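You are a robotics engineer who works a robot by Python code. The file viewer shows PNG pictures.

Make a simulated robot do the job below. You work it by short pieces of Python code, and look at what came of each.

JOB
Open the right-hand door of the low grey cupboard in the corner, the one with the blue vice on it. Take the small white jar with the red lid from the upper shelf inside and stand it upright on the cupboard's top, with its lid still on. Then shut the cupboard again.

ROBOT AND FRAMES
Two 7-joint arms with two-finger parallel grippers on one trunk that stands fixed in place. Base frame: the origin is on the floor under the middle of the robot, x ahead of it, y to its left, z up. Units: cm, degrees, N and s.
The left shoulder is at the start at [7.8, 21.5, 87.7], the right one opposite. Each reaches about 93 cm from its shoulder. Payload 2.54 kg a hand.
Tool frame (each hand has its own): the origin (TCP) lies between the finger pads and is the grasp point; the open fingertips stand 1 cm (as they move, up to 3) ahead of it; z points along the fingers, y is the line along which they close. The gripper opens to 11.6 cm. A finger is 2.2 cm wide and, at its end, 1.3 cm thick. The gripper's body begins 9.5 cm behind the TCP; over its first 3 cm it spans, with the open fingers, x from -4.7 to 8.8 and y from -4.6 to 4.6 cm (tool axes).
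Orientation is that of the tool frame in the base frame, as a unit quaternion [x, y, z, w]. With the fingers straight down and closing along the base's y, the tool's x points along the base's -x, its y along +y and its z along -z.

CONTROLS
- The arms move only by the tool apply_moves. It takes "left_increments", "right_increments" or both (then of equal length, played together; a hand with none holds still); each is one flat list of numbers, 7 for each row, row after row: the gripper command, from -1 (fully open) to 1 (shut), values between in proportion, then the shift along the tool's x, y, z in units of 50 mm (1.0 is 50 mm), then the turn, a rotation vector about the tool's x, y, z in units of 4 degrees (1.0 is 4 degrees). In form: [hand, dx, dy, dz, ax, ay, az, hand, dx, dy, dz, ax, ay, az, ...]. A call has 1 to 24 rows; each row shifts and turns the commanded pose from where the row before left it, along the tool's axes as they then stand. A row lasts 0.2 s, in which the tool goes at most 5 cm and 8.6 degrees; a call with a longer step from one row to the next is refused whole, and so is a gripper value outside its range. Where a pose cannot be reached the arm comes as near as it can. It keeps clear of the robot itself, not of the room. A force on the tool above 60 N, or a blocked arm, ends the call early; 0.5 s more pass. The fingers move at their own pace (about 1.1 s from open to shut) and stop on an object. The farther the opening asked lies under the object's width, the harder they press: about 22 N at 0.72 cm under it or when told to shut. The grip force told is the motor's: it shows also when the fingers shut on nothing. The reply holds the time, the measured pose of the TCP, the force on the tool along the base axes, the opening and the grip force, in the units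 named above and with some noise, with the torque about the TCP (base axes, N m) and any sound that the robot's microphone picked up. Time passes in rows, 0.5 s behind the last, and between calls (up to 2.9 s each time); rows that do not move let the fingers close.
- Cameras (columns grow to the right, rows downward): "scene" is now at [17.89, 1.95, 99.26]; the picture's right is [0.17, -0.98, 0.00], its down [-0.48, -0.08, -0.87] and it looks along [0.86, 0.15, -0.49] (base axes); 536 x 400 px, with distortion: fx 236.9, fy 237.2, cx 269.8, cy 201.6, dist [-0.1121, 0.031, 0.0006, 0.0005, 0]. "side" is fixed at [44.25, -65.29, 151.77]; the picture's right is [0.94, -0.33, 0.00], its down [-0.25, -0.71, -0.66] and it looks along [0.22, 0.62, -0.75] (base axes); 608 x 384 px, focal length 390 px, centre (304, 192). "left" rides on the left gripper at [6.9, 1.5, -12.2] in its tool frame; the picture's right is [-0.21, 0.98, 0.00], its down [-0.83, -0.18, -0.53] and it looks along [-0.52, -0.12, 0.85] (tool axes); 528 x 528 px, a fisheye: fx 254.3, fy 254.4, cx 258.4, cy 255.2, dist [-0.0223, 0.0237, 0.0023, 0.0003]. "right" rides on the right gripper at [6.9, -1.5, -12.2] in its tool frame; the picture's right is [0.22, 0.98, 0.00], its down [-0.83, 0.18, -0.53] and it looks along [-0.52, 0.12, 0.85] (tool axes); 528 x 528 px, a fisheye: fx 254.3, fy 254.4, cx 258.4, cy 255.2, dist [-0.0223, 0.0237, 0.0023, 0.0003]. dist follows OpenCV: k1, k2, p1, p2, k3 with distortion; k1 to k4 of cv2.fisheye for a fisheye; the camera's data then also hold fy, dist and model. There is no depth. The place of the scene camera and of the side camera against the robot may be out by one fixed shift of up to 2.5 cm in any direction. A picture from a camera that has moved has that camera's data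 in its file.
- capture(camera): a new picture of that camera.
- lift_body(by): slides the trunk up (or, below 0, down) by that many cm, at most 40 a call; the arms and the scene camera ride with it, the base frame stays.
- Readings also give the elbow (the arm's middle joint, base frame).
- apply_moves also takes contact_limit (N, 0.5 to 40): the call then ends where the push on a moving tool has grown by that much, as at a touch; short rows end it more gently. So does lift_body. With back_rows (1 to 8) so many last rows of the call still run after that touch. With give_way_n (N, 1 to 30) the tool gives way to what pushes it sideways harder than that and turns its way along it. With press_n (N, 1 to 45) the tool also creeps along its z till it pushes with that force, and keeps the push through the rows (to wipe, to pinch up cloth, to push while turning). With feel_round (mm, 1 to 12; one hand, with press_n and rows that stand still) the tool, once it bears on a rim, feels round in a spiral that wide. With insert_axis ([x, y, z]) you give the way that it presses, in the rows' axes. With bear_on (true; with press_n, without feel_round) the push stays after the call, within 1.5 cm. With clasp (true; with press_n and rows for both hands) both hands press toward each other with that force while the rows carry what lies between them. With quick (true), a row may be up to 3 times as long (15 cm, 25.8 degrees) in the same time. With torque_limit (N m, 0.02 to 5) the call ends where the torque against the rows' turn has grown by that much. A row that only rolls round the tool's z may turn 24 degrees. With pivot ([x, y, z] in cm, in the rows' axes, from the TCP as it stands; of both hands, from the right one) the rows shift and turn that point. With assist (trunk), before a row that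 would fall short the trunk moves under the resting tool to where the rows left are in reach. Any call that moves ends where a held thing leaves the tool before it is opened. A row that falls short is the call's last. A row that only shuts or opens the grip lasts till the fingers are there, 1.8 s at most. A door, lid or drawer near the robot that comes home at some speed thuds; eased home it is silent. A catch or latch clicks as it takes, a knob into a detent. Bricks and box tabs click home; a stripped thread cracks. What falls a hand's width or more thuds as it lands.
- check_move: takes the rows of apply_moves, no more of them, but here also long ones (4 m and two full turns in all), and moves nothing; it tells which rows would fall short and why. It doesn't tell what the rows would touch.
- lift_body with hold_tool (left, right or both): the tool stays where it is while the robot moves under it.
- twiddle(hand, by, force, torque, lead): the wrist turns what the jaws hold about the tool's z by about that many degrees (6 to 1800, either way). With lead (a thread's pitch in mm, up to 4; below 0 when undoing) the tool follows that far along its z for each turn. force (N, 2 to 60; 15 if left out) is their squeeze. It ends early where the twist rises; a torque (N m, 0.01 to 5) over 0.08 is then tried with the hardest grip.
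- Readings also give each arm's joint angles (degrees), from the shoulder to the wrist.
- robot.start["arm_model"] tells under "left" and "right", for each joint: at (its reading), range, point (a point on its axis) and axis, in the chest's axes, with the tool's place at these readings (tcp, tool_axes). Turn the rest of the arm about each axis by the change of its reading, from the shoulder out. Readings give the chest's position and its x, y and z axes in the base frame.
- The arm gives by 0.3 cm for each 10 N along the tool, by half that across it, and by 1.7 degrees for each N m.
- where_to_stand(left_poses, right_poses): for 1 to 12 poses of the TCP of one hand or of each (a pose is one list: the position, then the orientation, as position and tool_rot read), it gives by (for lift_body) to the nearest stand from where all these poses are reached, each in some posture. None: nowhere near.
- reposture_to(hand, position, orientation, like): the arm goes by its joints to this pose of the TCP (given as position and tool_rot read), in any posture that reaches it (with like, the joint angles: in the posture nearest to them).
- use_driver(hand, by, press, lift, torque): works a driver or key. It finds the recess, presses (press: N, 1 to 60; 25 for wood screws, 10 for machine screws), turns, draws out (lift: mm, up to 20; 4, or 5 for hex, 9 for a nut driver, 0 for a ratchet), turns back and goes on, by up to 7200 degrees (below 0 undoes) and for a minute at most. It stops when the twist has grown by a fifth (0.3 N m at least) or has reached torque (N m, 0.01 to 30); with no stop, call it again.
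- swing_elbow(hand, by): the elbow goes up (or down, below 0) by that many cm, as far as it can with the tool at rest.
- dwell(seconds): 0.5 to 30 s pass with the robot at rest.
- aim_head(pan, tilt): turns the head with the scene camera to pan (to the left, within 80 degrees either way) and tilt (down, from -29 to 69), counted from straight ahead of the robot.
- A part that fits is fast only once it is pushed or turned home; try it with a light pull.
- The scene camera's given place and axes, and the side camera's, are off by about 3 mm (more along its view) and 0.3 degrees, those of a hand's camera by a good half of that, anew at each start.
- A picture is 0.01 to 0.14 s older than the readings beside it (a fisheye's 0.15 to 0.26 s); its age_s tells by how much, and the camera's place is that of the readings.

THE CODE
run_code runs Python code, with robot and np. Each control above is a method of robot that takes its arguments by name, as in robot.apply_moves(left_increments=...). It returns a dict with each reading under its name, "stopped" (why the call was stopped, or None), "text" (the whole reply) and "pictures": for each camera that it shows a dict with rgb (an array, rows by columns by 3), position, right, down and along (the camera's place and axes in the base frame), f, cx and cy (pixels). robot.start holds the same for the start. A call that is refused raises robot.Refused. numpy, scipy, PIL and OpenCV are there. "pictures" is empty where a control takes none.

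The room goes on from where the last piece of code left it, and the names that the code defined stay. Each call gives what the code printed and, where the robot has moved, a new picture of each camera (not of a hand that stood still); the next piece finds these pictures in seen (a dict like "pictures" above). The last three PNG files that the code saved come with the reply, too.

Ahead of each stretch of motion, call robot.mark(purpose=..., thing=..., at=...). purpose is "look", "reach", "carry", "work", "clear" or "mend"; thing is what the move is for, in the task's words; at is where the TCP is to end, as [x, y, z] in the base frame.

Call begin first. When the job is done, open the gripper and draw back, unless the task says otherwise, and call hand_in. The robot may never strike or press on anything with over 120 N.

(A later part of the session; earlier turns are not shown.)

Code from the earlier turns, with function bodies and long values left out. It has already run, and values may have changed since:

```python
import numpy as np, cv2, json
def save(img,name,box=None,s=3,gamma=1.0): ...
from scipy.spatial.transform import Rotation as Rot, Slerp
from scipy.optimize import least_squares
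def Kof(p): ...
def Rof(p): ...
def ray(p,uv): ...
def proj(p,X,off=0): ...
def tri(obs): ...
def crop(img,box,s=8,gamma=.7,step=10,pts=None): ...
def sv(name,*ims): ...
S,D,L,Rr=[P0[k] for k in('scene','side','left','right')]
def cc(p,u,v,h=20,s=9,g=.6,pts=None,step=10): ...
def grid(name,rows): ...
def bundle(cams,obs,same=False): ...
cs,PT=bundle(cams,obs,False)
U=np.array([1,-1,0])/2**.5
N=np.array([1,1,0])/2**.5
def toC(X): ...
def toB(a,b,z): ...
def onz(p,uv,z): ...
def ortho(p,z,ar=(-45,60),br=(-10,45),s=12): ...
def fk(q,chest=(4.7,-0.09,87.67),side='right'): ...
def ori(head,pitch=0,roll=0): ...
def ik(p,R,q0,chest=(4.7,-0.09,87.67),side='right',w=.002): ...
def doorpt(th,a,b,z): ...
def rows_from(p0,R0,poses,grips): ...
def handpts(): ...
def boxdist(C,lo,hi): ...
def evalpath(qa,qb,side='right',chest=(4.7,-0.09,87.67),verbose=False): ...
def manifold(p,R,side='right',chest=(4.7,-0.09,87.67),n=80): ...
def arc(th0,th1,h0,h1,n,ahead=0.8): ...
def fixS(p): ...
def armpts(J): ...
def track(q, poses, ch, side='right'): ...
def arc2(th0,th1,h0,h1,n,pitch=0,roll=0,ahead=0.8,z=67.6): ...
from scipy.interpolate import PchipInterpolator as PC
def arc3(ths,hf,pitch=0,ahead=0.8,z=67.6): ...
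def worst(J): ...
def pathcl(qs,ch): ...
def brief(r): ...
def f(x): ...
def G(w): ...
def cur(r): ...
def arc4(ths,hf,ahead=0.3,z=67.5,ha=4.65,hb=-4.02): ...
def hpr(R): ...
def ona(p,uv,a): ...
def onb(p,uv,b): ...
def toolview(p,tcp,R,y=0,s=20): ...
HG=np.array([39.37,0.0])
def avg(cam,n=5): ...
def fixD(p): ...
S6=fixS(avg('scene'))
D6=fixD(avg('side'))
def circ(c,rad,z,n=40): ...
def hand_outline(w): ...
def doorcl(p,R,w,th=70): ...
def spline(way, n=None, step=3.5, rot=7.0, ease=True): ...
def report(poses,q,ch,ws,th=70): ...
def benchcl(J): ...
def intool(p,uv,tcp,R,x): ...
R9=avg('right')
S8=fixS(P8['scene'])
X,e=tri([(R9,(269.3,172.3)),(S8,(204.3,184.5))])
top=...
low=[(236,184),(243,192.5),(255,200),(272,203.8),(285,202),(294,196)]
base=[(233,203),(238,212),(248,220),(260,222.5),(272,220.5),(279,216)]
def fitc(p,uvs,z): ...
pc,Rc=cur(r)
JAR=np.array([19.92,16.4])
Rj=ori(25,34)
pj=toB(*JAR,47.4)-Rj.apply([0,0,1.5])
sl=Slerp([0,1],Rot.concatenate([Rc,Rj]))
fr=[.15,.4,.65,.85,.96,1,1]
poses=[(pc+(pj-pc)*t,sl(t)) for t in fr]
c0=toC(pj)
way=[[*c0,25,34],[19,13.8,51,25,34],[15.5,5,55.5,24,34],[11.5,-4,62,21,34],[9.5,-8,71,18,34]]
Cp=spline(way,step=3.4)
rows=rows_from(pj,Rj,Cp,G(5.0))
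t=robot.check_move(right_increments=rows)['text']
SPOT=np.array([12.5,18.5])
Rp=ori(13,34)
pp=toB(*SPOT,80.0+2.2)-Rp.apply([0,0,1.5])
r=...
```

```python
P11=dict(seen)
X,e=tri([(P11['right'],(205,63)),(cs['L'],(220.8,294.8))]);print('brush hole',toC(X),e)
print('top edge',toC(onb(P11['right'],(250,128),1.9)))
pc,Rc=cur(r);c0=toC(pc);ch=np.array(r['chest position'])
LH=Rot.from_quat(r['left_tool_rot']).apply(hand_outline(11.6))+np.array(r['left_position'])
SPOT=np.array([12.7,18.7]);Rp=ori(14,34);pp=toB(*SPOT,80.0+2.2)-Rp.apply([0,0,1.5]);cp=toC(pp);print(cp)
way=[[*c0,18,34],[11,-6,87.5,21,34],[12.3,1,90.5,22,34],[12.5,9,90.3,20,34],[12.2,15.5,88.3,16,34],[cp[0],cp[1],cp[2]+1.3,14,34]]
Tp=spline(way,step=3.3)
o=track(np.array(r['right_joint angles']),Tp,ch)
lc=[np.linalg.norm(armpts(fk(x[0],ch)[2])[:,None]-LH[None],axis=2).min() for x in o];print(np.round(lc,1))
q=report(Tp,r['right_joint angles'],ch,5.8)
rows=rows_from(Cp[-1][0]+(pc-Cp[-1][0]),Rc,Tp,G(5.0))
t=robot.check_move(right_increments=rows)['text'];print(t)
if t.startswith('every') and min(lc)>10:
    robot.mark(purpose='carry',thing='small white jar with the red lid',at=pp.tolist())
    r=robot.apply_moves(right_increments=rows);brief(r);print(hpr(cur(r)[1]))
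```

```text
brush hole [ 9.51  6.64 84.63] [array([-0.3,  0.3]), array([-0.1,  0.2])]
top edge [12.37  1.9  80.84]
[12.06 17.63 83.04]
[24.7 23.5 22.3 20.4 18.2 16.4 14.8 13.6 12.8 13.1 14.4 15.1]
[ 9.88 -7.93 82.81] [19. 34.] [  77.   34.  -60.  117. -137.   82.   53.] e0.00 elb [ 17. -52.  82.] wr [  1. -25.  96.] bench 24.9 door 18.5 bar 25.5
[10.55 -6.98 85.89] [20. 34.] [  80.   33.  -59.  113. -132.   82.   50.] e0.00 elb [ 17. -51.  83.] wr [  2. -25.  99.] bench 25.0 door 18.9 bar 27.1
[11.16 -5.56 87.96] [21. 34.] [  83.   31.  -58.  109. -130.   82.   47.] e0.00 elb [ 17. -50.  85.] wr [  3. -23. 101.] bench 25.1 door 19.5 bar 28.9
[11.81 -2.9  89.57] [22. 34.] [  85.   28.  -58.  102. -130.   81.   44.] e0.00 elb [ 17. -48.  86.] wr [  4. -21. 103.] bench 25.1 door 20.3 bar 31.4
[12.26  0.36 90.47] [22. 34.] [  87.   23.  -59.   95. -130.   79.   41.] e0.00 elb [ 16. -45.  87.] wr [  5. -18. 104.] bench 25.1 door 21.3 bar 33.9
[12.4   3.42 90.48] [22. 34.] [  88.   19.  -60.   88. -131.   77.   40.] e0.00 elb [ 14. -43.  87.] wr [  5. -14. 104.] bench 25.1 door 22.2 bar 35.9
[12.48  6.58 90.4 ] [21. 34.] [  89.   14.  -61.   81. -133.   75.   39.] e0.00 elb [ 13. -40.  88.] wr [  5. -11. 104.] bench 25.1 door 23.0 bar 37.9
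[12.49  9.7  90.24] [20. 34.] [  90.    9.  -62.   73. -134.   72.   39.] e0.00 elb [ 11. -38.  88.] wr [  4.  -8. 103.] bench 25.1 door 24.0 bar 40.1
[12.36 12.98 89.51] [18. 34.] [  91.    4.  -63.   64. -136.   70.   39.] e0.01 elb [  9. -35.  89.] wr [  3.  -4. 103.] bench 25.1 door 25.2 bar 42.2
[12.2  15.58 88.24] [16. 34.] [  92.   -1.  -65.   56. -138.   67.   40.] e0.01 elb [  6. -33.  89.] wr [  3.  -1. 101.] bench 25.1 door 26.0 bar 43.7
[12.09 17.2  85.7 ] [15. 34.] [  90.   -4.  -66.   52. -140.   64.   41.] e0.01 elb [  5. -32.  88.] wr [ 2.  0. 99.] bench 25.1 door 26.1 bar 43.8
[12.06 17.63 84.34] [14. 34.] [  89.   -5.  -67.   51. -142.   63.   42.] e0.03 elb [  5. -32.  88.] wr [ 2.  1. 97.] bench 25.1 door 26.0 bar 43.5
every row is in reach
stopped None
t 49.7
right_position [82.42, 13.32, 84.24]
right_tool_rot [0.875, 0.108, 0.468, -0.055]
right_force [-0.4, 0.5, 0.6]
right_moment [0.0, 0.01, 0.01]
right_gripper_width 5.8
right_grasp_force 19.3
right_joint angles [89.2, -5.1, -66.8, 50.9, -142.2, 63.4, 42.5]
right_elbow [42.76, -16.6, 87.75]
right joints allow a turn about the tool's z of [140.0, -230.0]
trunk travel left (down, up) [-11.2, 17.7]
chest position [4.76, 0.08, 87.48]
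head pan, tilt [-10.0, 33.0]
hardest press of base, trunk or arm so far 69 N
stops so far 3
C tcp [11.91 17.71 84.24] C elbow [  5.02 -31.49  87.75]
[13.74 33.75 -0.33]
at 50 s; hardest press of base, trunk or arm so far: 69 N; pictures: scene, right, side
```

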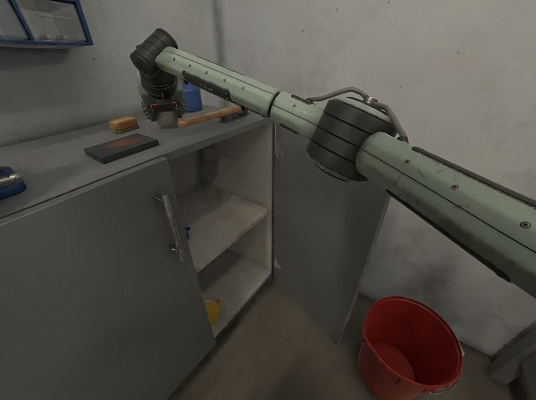

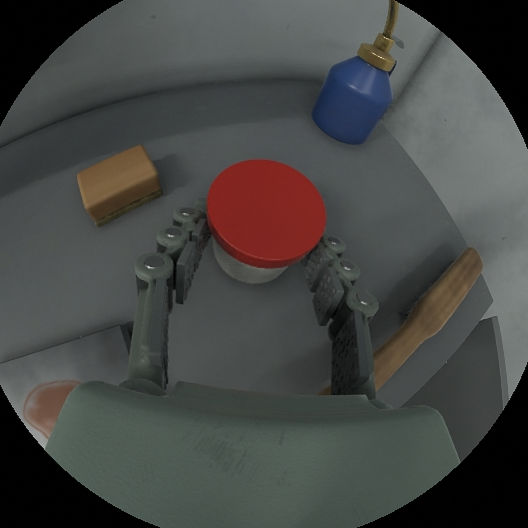

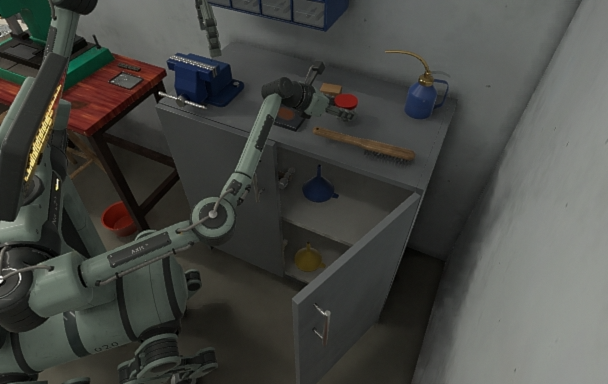

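```python
pc,Rc=cur(r)
poses=[(pc-[0,0,d],Rc) for d in np.r_[.3,.6,np.arange(.75,2.11,.15)]]
robot.mark(purpose='carry',thing='small white jar with the red lid',at=pp.tolist())
r=robot.apply_moves(right_increments=rows_from(pc,Rc,poses,G(5.0)),contact_limit=3);brief(r);print(hpr(cur(r)[1]))
sv('a.png',crop(robot.capture(camera='scene')['pictures']['scene']['rgb'],(110,60,230,160),s=6,step=20),crop(robot.capture(camera='side')['pictures']['side']['rgb'],(270,55,380,155),s=6,step=20))
```

```text
stopped stopped in row 8 (right hand): the force on the tool changed by as much as was asked; the commanded pose now lies on the row's line, as far along as the tool got
t 51.8
right_position [82.45, 13.09, 83.36]
right_tool_rot [0.875, 0.108, 0.468, -0.055]
right_force [-0.9, 0.2, 1.0]
right_moment [0.05, 0.01, -0.02]
right_gripper_width 5.8
right_grasp_force 19.8
right_joint angles [88.2, -4.6, -67.4, 51.8, -142.8, 63.1, 43.4]
right_elbow [42.85, -16.98, 87.36]
right joints allow a turn about the tool's z of [140.0, -230.0]
trunk travel left (down, up) [-11.2, 17.7]
chest position [4.76, 0.08, 87.48]
head pan, tilt [-10.0, 33.0]
hardest press of base, trunk or arm so far 69 N
stops so far 3
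stopped in row 8 (right hand) the force on the tool changed by as much as was asked; the commanded pose now lies on the row's line, as far along as the tool got
C tcp [12.09 17.56 83.36] C elbow [  5.35 -31.7   87.36]
[13.74 33.75 -0.33]
at 52 s; hardest press of base, trunk or arm so far: 69 N; pictures: scene, right, side, a.png
```

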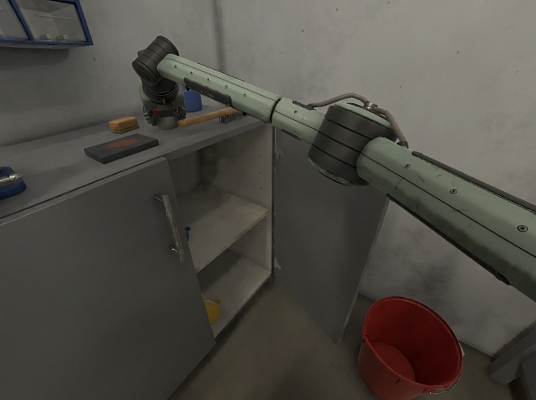

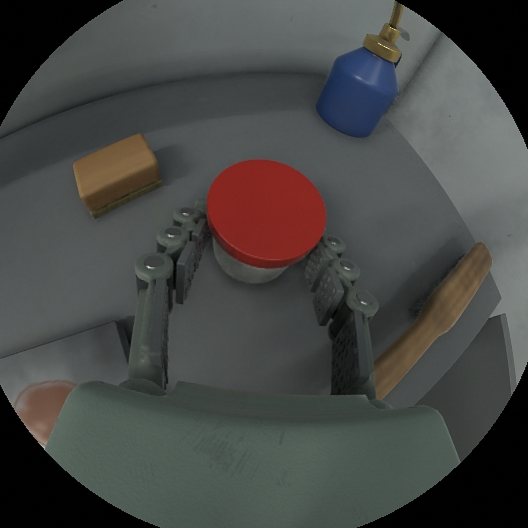

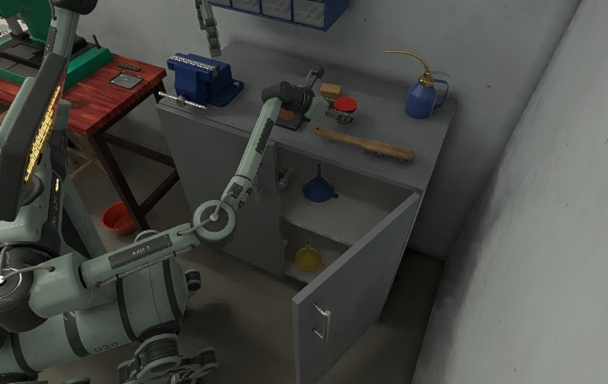

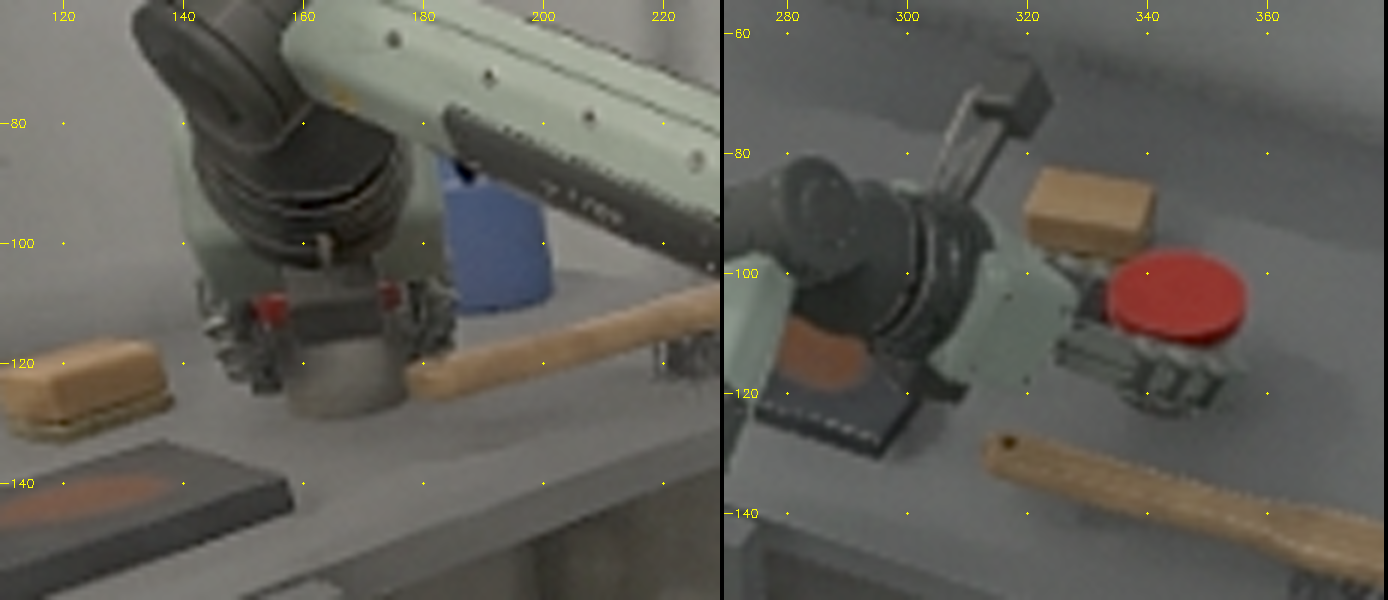

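```python
pc,Rc=cur(r);c0=toC(pc)
poses=[(pc,Rc)]+[(pc-Rc.apply([0,0,d])+[0,0,u],Rc) for d,u in((1,.4),(3.5,1),(6.5,1.5),(9,1.8))]
robot.mark(purpose='clear',thing='small white jar with the red lid',at=poses[-1][0].tolist())
r=robot.apply_moves(right_increments=rows_from(pc,Rc,poses,G(8.5)));brief(r)
pc,Rc=cur(r);c0=toC(pc);ch=np.array(r['chest position'])
way=[[*c0,14,34],[14,2,91,26,34],[24,-12,90.5,48,30],[31,-28,88.5,68,20],[33,-39,85,77,10],[33,-42,77,80,3],[32.8,-41,69,81,0]]
Hp=spline(way,step=4.0,rot=7.5);print(len(Hp))
q=report(Hp,r['right_joint angles'],ch,[8.5]*2+[4]*(len(Hp)-2))
def armdoor(J,th=70):
    C=toC(armpts(J));v=C[:,:2]-HG;c,s=np.cos(np.radians(-th)),np.sin(np.radians(-th))
    Lc=np.stack([HG[0]+c*v[:,0]-s*v[:,1],HG[1]+s*v[:,0]+c*v[:,1],C[:,2]],1)
    return boxdist(Lc,(0,0,8),(39.4,1.8,80)).min()
print(np.round([armdoor(fk(x[0],ch)[2]) for x in track(np.array(r['right_joint angles']),Hp,ch)],1))
rowsH=rows_from(pc,Rc,Hp,[G(8.5)]*2+[G(4)]*(len(Hp)-2))
print(robot.check_move(right_increments=rowsH)['text'])
```

```text
stopped None
t 53.9
right_position [75.19, 11.17, 90.22]
right_tool_rot [0.875, 0.108, 0.469, -0.056]
right_force [-0.5, 0.3, -0.8]
right_moment [-0.04, -0.01, -0.01]
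right_gripper_width 8.49
right_grasp_force 0.0
right_joint angles [91.5, 3.0, -64.9, 72.3, -140.5, 77.7, 49.0]
right_elbow [42.82, -21.36, 89.27]
right joints allow a turn about the tool's z of [140.0, -240.0]
trunk travel left (down, up) [-11.2, 17.7]
chest position [4.77, 0.08, 87.48]
head pan, tilt [-10.0, 33.0]
hardest press of base, trunk or arm so far 69 N
stops so far 3
C tcp [ 8.32 11.07 90.22] C elbow [  8.43 -34.82  89.27]
20
[ 9.32  9.4  90.43] [16. 34.] [  91.    7.  -63.   76. -138.   78.   46.] e0.00 elb [ 10. -37.  89.] wr [ -0.  -8. 104.] bench 25.1 door 25.5 bar 41.9
[11.36  6.08 90.8 ] [20. 34.] [  89.   14.  -61.   83. -133.   77.   41.] e0.01 elb [ 13. -40.  88.] wr [  3. -12. 104.] bench 25.1 door 22.9 bar 38.4
[13.47  2.8  90.99] [25. 34.] [  87.   21.  -58.   88. -128.   75.   35.] e0.01 elb [ 15. -44.  87.] wr [  7. -15. 104.] bench 25.1 door 22.2 bar 35.1
[15.7  -0.41 90.98] [30. 34.] [  85.   27.  -55.   91. -121.   73.   27.] e0.01 elb [ 17. -47.  86.] wr [ 11. -19. 104.] bench 25.1 door 19.5 bar 31.9
[18.08 -3.54 90.9 ] [35. 33.] [  83.   33.  -52.   92. -114.   70.   18.] e0.01 elb [ 18. -51.  85.] wr [ 15. -23. 104.] bench 25.0 door 16.9 bar 29.0
[20.48 -6.66 90.77] [40. 32.] [  80.   39.  -49.   92. -105.   68.    7.] e0.01 elb [ 18. -55.  84.] wr [ 19. -26. 103.] bench 24.5 door 14.4 bar 26.4
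[22.71 -9.85 90.62] [45. 31.] [ 77.  44. -45.  91. -96.  67.  -4.] e0.01 elb [ 18. -58.  83.] wr [ 23. -30. 103.] bench 23.9 door 12.2 bar 24.3
[ 24.64 -13.18  90.43] [50. 30.] [ 75.  48. -42.  89. -87.  67. -15.] e0.01 elb [ 18. -60.  82.] wr [ 26. -34. 102.] bench 23.0 door 10.6 bar 22.6
[ 26.47 -16.64  90.14] [54. 28.] [ 71.  51. -38.  86. -79.  70. -26.] e0.01 elb [ 18. -63.  82.] wr [ 30. -37. 101.] bench 20.9 door 9.3 bar 20.3
[ 28.19 -20.21  89.73] [59. 26.] [ 68.  54. -34.  82. -71.  73. -36.] e0.01 elb [ 18. -65.  81.] wr [ 33. -41. 100.] bench 19.1 door 8.5 bar 17.7
[ 29.68 -23.82  89.21] [64. 23.] [ 65.  56. -30.  78. -64.  78. -45.] e0.01 elb [ 17. -66.  80.] wr [ 37. -44.  98.] bench 17.8 door 8.1 bar 15.4
[ 30.86 -27.45  88.6 ] [67. 20.] [ 62.  58. -27.  74. -57.  83. -53.] e0.01 elb [ 17. -67.  80.] wr [ 39. -48.  97.] bench 16.6 door 7.6 bar 13.3
[ 31.79 -31.39  87.84] [71. 17.] [ 59.  60. -24.  70. -52.  88. -60.] e0.01 elb [ 17. -69.  80.] wr [ 42. -52.  95.] bench 15.4 door 7.0 bar 11.5
[ 32.59 -35.52  86.76] [74. 14.] [ 56.  62. -22.  65. -46.  94. -66.] e0.01 elb [ 16. -70.  79.] wr [ 44. -55.  92.] bench 14.3 door 6.2 bar 10.5
[ 32.99 -38.68  85.27] [77. 10.] [ 52.  63. -19.  61. -42.  98. -71.] e0.01 elb [ 16. -71.  79.] wr [ 45. -58.  90.] bench 13.8 door 5.6 bar 9.3
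[ 33.   -40.63  82.49] [78.  7.] [ 47.  63. -18.  58. -38. 101. -76.] e0.01 elb [ 15. -72.  77.] wr [ 46. -60.  85.] bench 13.5 door 4.6 bar 7.1
[ 33.   -41.89  78.34] [80.  4.] [ 41.  61. -17.  55. -36. 104. -82.] e0.02 elb [ 14. -72.  76.] wr [ 46. -61.  80.] bench 13.7 door 5.2 bar 4.5
[ 32.97 -41.96  74.48] [80.  2.] [ 39.  59. -17.  51. -36. 106. -87.] e0.02 elb [ 14. -71.  74.] wr [ 47. -61.  75.] bench 14.9 door 5.3 bar 3.7
[ 32.86 -41.46  70.58] [81.  0.] [ 39.  55. -18.  46. -37. 108. -92.] e0.02 elb [ 14. -70.  73.] wr [ 47. -60.  71.] bench 16.7 door 4.8 bar 3.2
[ 32.8 -41.   69. ] [81. -0.] [ 39.  54. -19.  43. -38. 108. -94.] e0.01 elb [ 14. -69.  72.] wr [ 47. -60.  69.] bench 17.6 door 4.4 bar 2.8
[16.7 14.4 13.8 14.  14.4 14.9 15.4 16.1 16.9 18.2 19.7 21.5 23.8 26.2 28.  28.9 29.5 29.2 28.2 27.6]
every row is in reach
at 54 s; hardest press of base, trunk or arm so far: 69 N; pictures: scene, right, side
```

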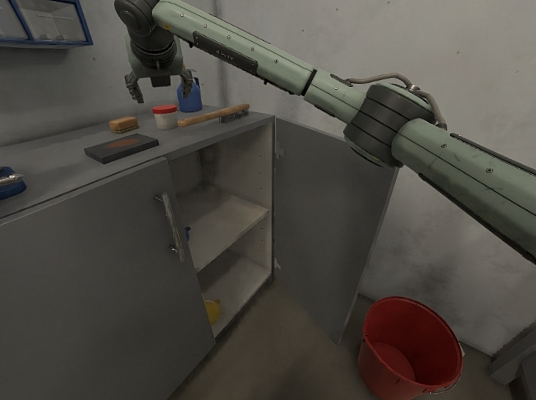

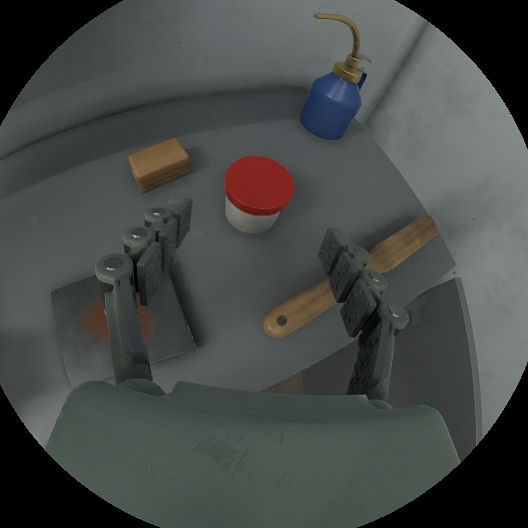

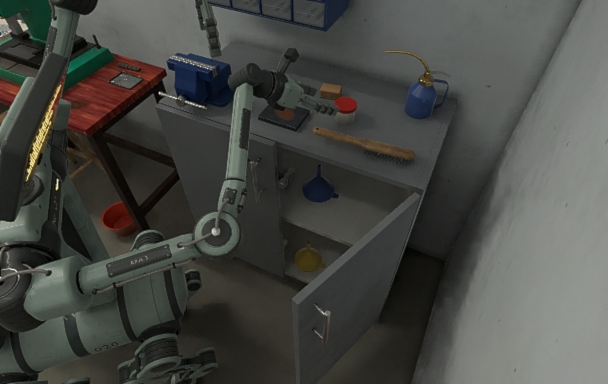

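```python
way=[[*c0,14,34],[14,2,91,26,34],[24,-12,90.5,48,30],[31.3,-28,88.5,67,20],[33.7,-38.5,84.5,76,10],[34.2,-41.2,76,79,3],[34.2,-40,68.3,80,0]]
Hp=spline(way,step=4.0,rot=7.5);ws=[8.5]*2+[4]*(len(Hp)-2)
o=track(np.array(r['right_joint angles']),Hp,ch)
bc=min(benchcl(fk(x[0],ch)[2]) for x in o);dc=np.min([doorcl(p,R,w) for (p,R),w in zip(Hp,ws)],0);print(bc,dc,o[-1],toC(fk(o[-1][0],ch)[2][5]))
rowsH=rows_from(pc,Rc,Hp,[G(w) for w in ws])
t=robot.check_move(right_increments=rowsH)['text'];print(t)
if t.startswith('every') and bc>12 and dc.min()>1.8:
    robot.mark(purpose='reach',thing='handle of the right-hand cupboard door',at=toB(31.3,-34.7,67.5).tolist())
    r=robot.apply_moves(right_increments=rowsH);brief(r);print(hpr(cur(r)[1]))
    R12=avg('right',3);D12=fixD(avg('side',3))
    sv('a.png',crop(R12['rgb'],(160,60,340,320),s=4,step=20,pts=proj(R12,[toB(30.55,-33.95,z) for z in(75.5,67.5,59.2)])),crop(D12['rgb'],(280,285,350,355),s=8,pts=proj(D12,[toB(30.47,-33.95,75.7)])))
```

```text
14.275521637176444 [4.61 3.09] (array([ 44.2 ,  51.19, -20.65,  36.45, -41.36, 109.75, -95.55]), np.float64(0.010375940498632897)) [ 47.66 -59.25  68.29]
every row is in reach
stopped None
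t 58.4
right_position [57.07, -43.08, 68.37]
right_tool_rot [0.542, 0.452, 0.542, -0.456]
right_force [0.2, -0.4, 0.6]
right_moment [0.01, 0.01, 0.03]
right_gripper_width 4.0
right_grasp_force 0.1
right_joint angles [41.9, 51.1, -17.8, 38.9, -42.0, 109.0, -94.3]
right_elbow [24.2, -48.32, 72.17]
right joints allow a turn about the tool's z of [280.0, -80.0]
trunk travel left (down, up) [-11.2, 17.7]
chest position [4.76, 0.08, 87.48]
head pan, tilt [-10.0, 33.0]
hardest press of base, trunk or arm so far 69 N
stops so far 3
C tcp [ 33.86 -40.1   68.37] C elbow [ 14.33 -67.05  72.17]
[79.9  -0.21  0.25]
at 58 s; hardest press of base, trunk or arm so far: 69 N; pictures: scene, right, side, a.png
```

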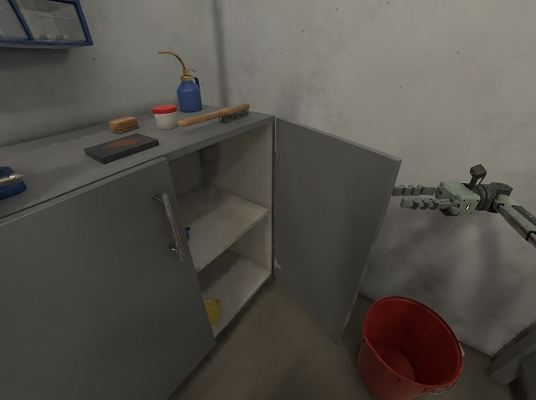

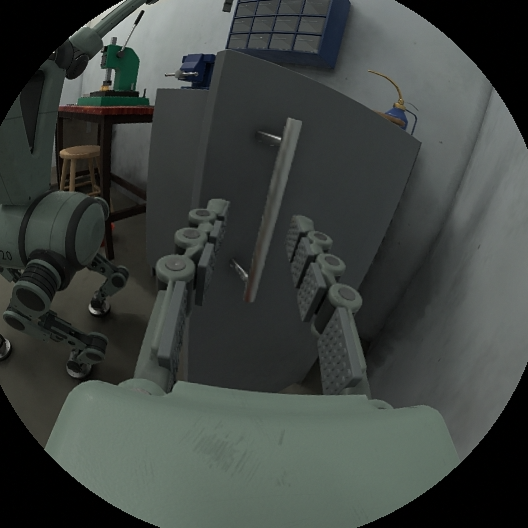

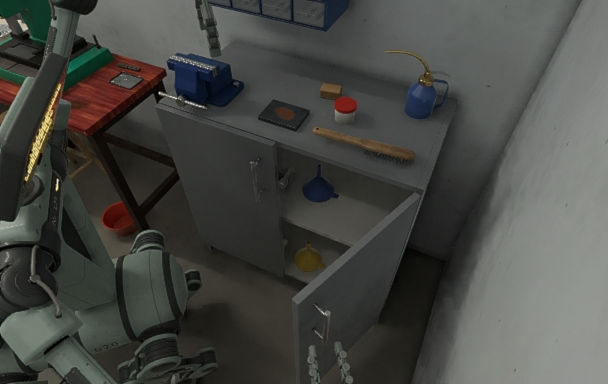

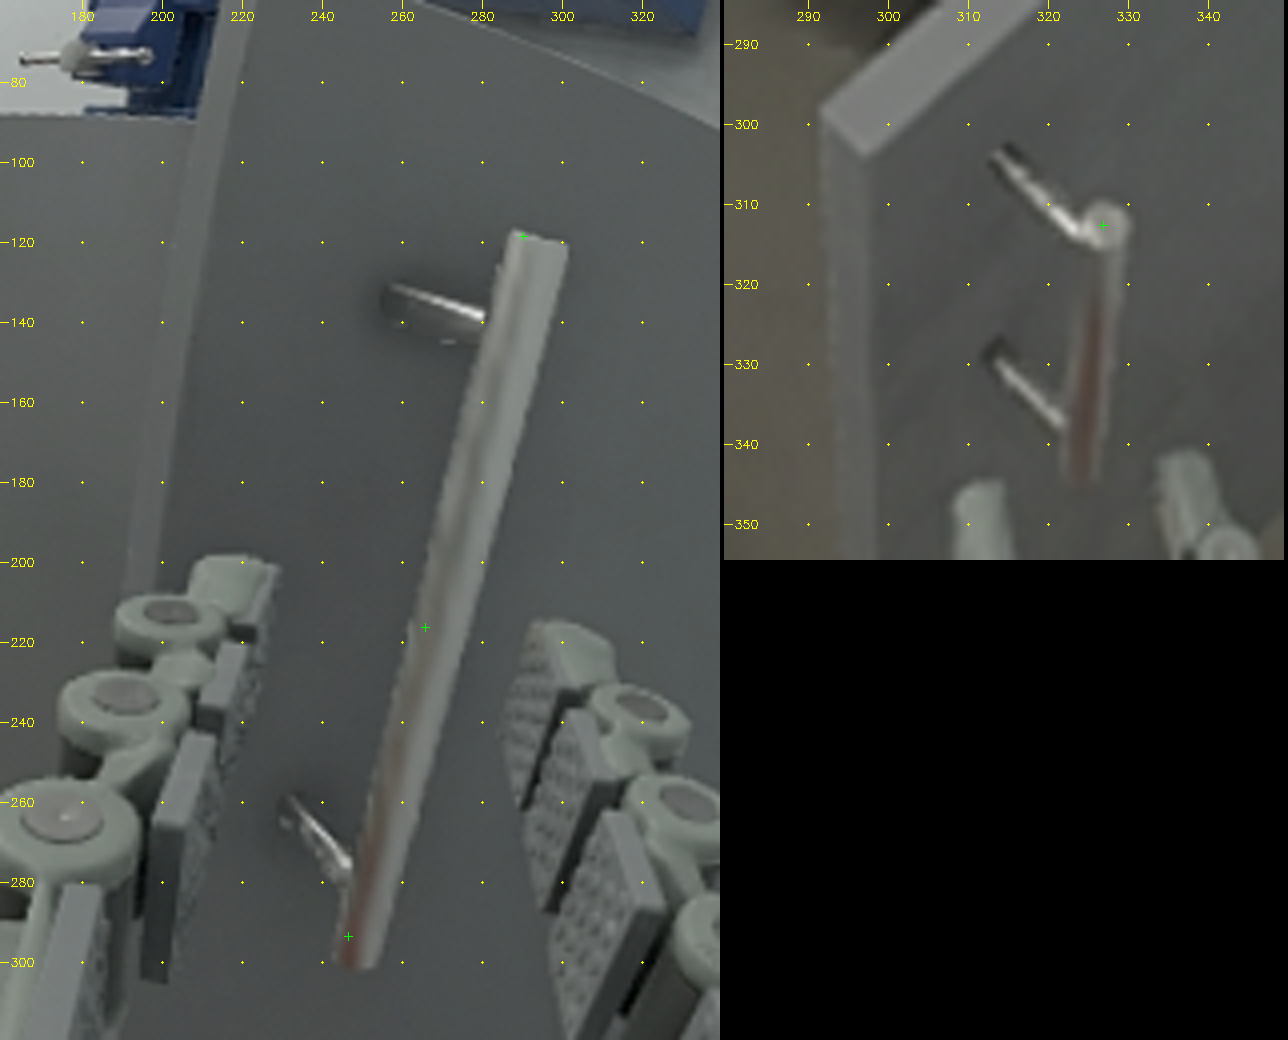

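```python
pc,Rc=cur(r)
hf=PC([0,20,36,55,69.8],[55,75,89,90,85])
kw=dict(ahead=1.0,z=67.5,ha=4.6,hb=-4.0)
pg2,Rg2=arc4([69.8],hf,**kw)[0];print(toC(pg2))
sl=Slerp([0,1],Rot.concatenate([Rc,Rg2]))
poses=[(pc+(pg2-pc)*t,sl(t)) for t in(.2,.55,.87,1,1)]
robot.mark(purpose='reach',thing='handle of the right-hand cupboard door',at=pg2.tolist())
r=robot.apply_moves(right_increments=rows_from(Hp[-1][0],Hp[-1][1],poses,[G(3.2)]*4+[1]));brief(r)
if not r['stopped'] and .8<r['right_gripper_width']<1.5:
    ths=[69,67,64]+list(np.linspace(60.5,11,15))+[8,5.5,4,3]
    ps=arc4(ths,hf,**kw)
    o=track(np.array(r['right_joint angles']),ps,ch);bc=min(benchcl(fk(x[0],ch)[2]) for x in o);print(bc,o[-1])
    rows=rows_from(pg2,Rg2,ps,1)
    t=robot.check_move(right_increments=rows)['text'];print(t)
    if t.startswith('every') and bc>11:
        robot.mark(purpose='work',thing='shut the right-hand cupboard door',at=arc4([0],hf,**kw)[0][0].tolist())
        r=robot.apply_moves(right_increments=rows,give_way_n=8);brief(r);print(toC(ps[-1][0]),hpr(cur(r)[1]))
```

```text
[ 31.76 -34.78  67.5 ]
stopped None
t 60.5
right_position [59.18, -37.56, 67.53]
right_tool_rot [0.524, 0.475, 0.523, -0.476]
right_force [4.3, 1.5, -0.7]
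right_moment [0.0, -0.04, -0.03]
right_gripper_width 1.13
right_grasp_force 22.1
right_joint angles [44.6, 46.1, -20.6, 40.2, -44.4, 107.8, -94.0]
right_elbow [26.41, -45.9, 71.28]
right joints allow a turn about the tool's z of [280.0, -80.0]
trunk travel left (down, up) [-11.2, 17.7]
chest position [4.77, 0.09, 87.48]
head pan, tilt [-10.0, 33.0]
hardest press of base, trunk or arm so far 69 N
stops so far 3
C tcp [ 31.45 -34.7   67.53] C elbow [ 14.18 -63.77  71.28]
17.732542618662684 (array([ 26.9 ,  36.07, -40.73, 105.66, -80.32,  18.95, -53.2 ]), np.float64(0.014106534813525527))
every row is in reach
stopped None
t 65.3
right_position [60.64, 1.21, 67.45]
right_tool_rot [0.623, 0.338, 0.62, -0.337]
right_force [-2.8, 4.8, -0.1]
right_moment [-0.09, -0.05, -0.07]
right_gripper_width 1.13
right_grasp_force 22.1
right_joint angles [28.3, 36.1, -42.8, 105.7, -85.3, 16.5, -47.9]
right_elbow [22.88, -40.81, 62.68]
right joints allow a turn about the tool's z of [360.0, -120.0]
trunk travel left (down, up) [-11.2, 17.7]
chest position [4.75, 0.1, 87.48]
head pan, tilt [-10.0, 33.0]
hardest press of base, trunk or arm so far 69 N
stops so far 3
C tcp [ 5.07 -6.26 67.45] C elbow [  8.08 -62.67  62.68]
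[ 5.08 -6.79 67.5 ] [57.01  0.25  0.04]
at 65 s; hardest press of base, trunk or arm so far: 69 N; pictures: scene, right, side
```

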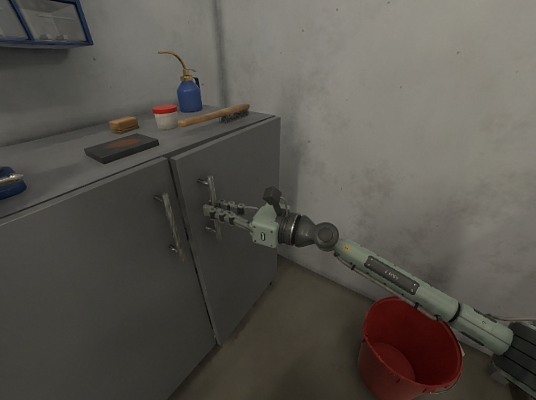

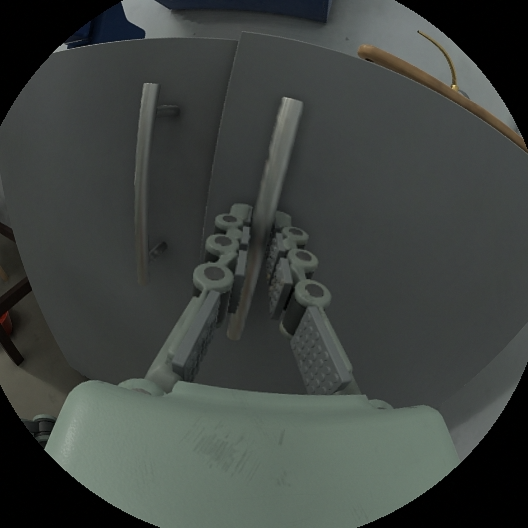

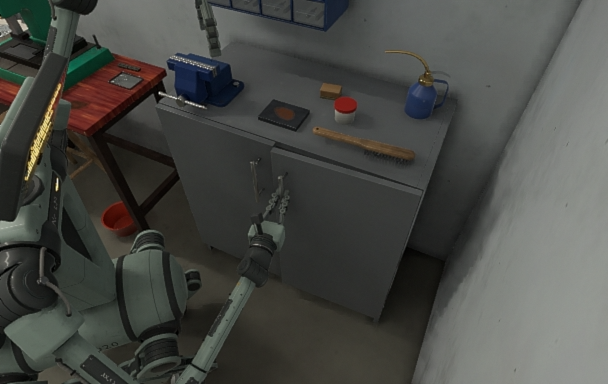

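```python
pc,Rc=cur(r)
poses=[(pc+N*d-U*d*.16,Rc) for d in np.r_[.4,.8,1.1,np.arange(1.3,2.45,.15)]]
robot.mark(purpose='work',thing='shut the right-hand cupboard door',at=toB(4.78,-4.6,67.45).tolist())
r=robot.apply_moves(right_increments=rows_from(pc,Rc,poses,1),contact_limit=7);brief(r)
R13=avg('right',3);D13=fixD(avg('side',3))
grid('a.png',[[cc(D,275,150,h=25,s=12),cc(D13,275,150,h=25,s=12)]])
```

```text
stopped stopped in row 10 (right hand): the force on the tool changed by as much as was asked; the commanded pose now lies on the row's line, as far along as the tool got
t 67.8
right_position [61.81, 2.66, 67.44]
right_tool_rot [0.624, 0.336, 0.621, -0.335]
right_force [-0.1, 0.0, 0.6]
right_moment [0.02, -0.05, 0.02]
right_gripper_width 1.13
right_grasp_force 22.3
right_joint angles [30.5, 33.9, -44.6, 103.4, -88.0, 15.9, -45.5]
right_elbow [24.01, -39.7, 62.78]
right joints allow a turn about the tool's z of [360.0, -120.0]
trunk travel left (down, up) [-11.2, 17.7]
chest position [4.77, 0.08, 87.48]
head pan, tilt [-10.0, 33.0]
heard click
hardest press of base, trunk or arm so far 69 N
stops so far 3
stopped in row 10 (right hand) the force on the tool changed by as much as was asked; the commanded pose now lies on the row's line, as far along as the tool got
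C tcp [ 4.87 -4.41 67.44] C elbow [  8.1  -61.09  62.78]
at 68 s; hardest press of base, trunk or arm so far: 69 N; pictures: scene, right, side, a.png
```

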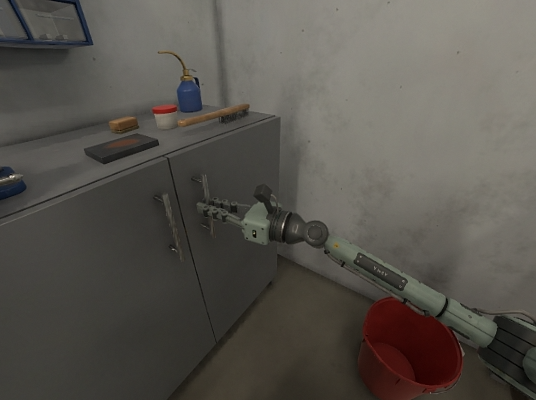

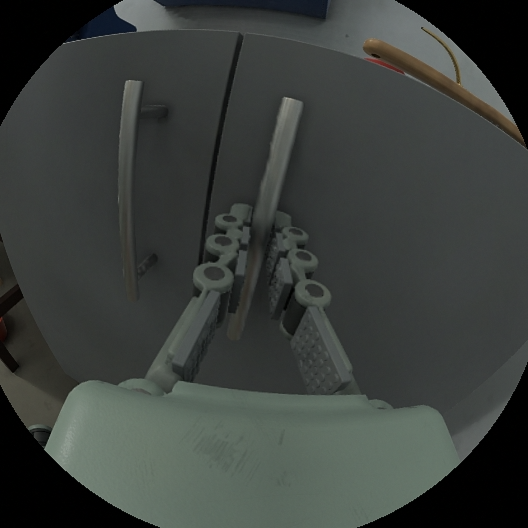

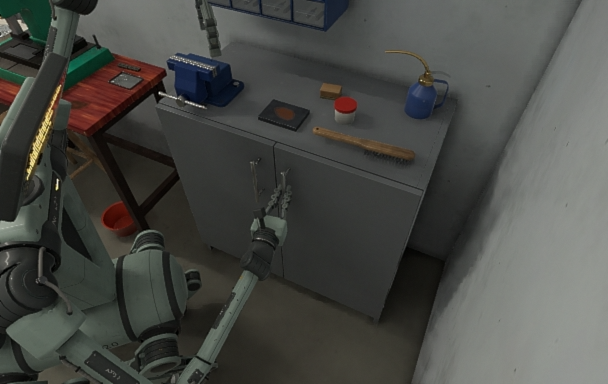

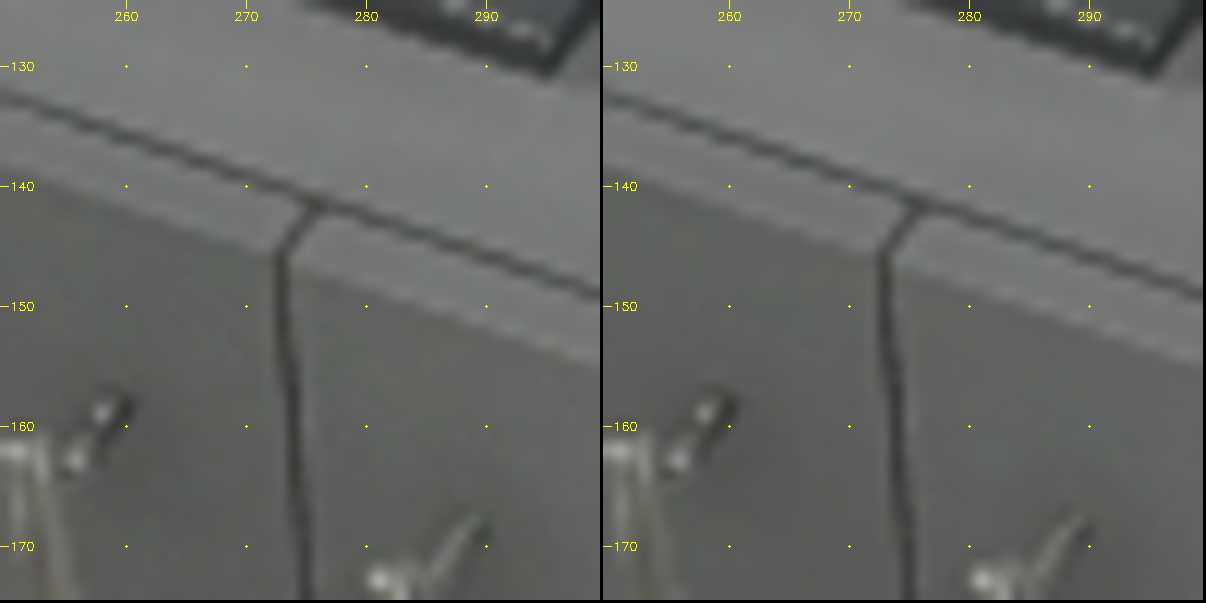

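```python
pc,Rc=cur(r)
poses=[(pc,Rc)]+[(pc-Rc.apply([0,0,d]),Rc) for d in(1.2,4,7,10,12,12.5)]
o=track(np.array(r['right_joint angles']),poses,ch);bc=min(benchcl(fk(x[0],ch)[2]) for x in o);print(bc)
if bc>11:
    robot.mark(purpose='clear',thing='handle of the right-hand cupboard door',at=poses[-1][0].tolist())
    r=robot.apply_moves(right_increments=rows_from(pc,Rc,poses,[G(5)]*3+[-1]*4));brief(r)
Df=fixD(avg('side',3));Sf=fixS(avg('scene',3));Lf=avg('left',3)
sv('a.png',crop(D['rgb'],(230,40,470,230),s=3,step=50),crop(Df['rgb'],(230,40,470,230),s=3,step=50))
sv('b.png',crop(Sf['rgb'],(120,80,220,170),s=6,step=50),crop(Lf['rgb'],(160,180,360,360),s=3,step=50))
```

```text
12.736604553284794
stopped None
t 70.1
right_position [54.94, -7.82, 67.66]
right_tool_rot [0.625, 0.336, 0.62, -0.335]
right_force [0.2, -0.6, 0.5]
right_moment [-0.02, -0.03, 0.01]
right_gripper_width 11.59
right_grasp_force 0.0
right_joint angles [10.4, 46.5, -25.6, 115.9, -68.0, 22.6, -63.2]
right_elbow [13.81, -46.33, 63.65]
right joints allow a turn about the tool's z of [350.0, -110.0]
trunk travel left (down, up) [-11.2, 17.7]
chest position [4.76, 0.08, 87.48]
head pan, tilt [-10.0, 33.0]
hardest press of base, trunk or arm so far 69 N
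stops so far 3
C tcp [  7.42 -16.67  67.66] C elbow [  5.57 -72.99  63.65]
at 70 s; hardest press of base, trunk or arm so far: 69 N; pictures: scene, right, side, a.png, b.png
```

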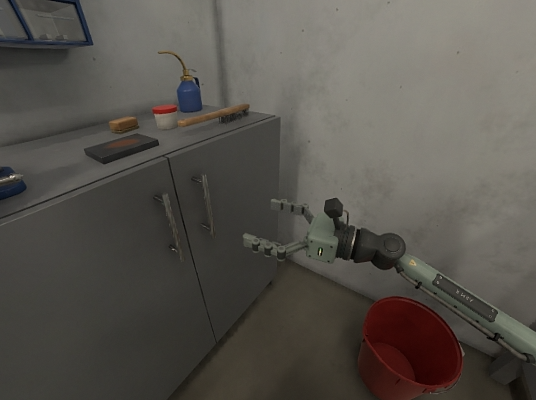

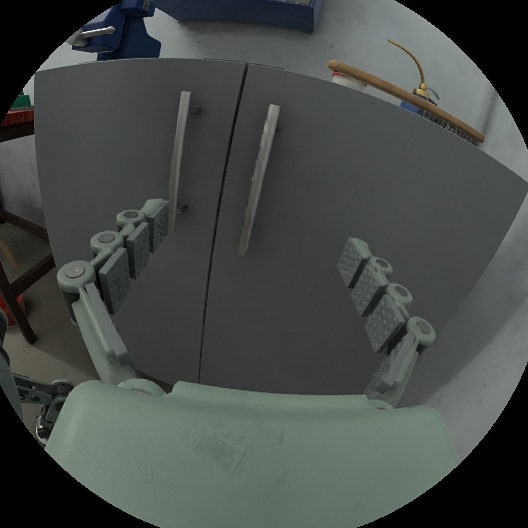

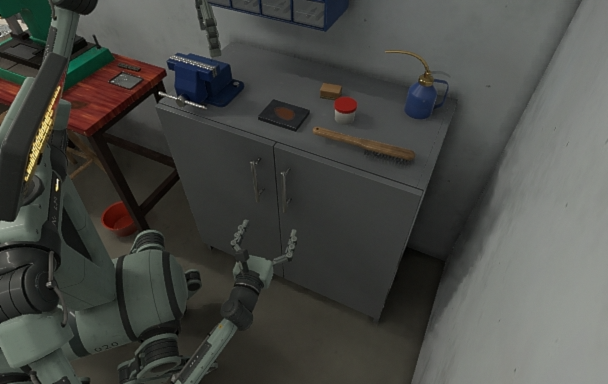

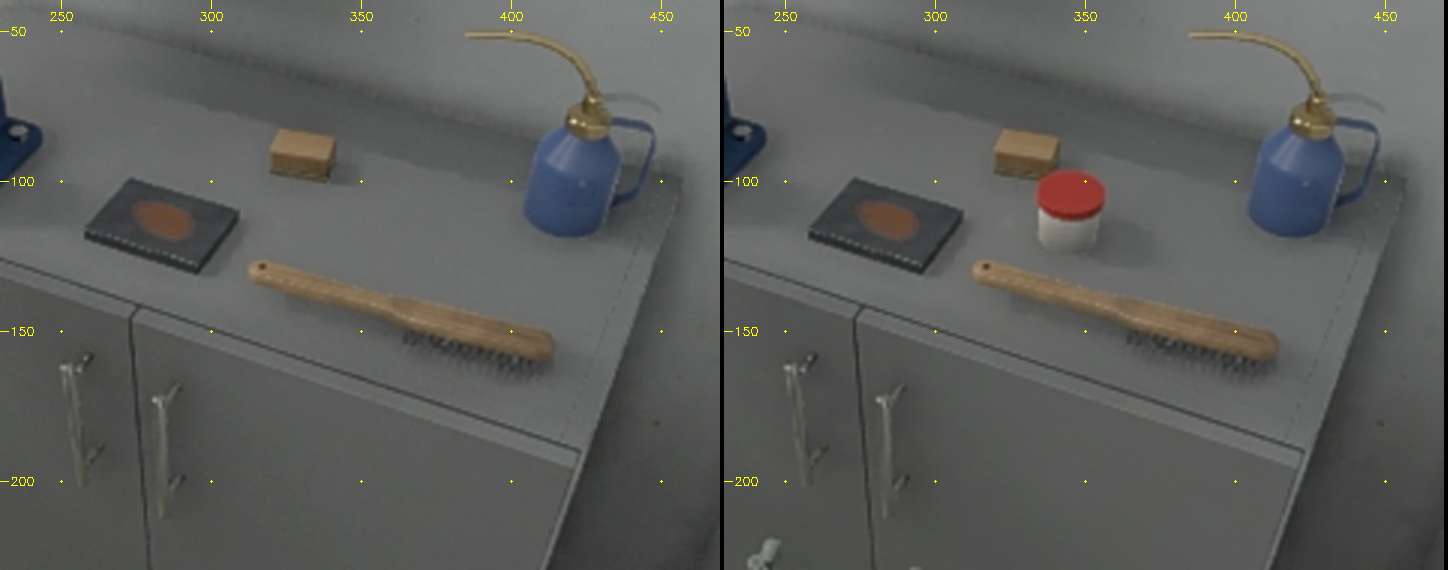

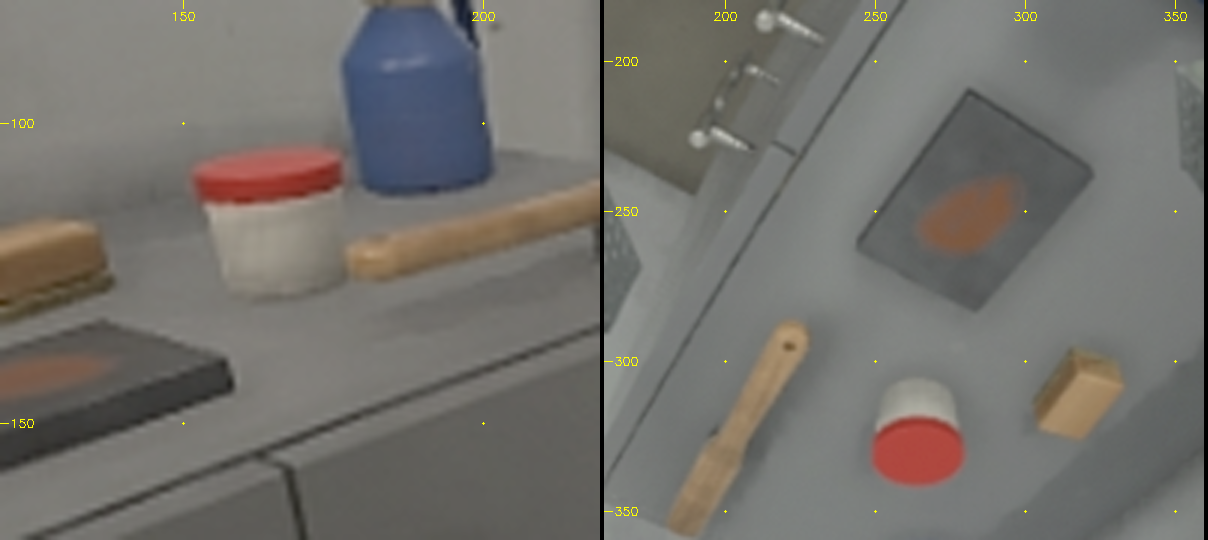

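Request:
hand_in()

```text
Handed in.
```

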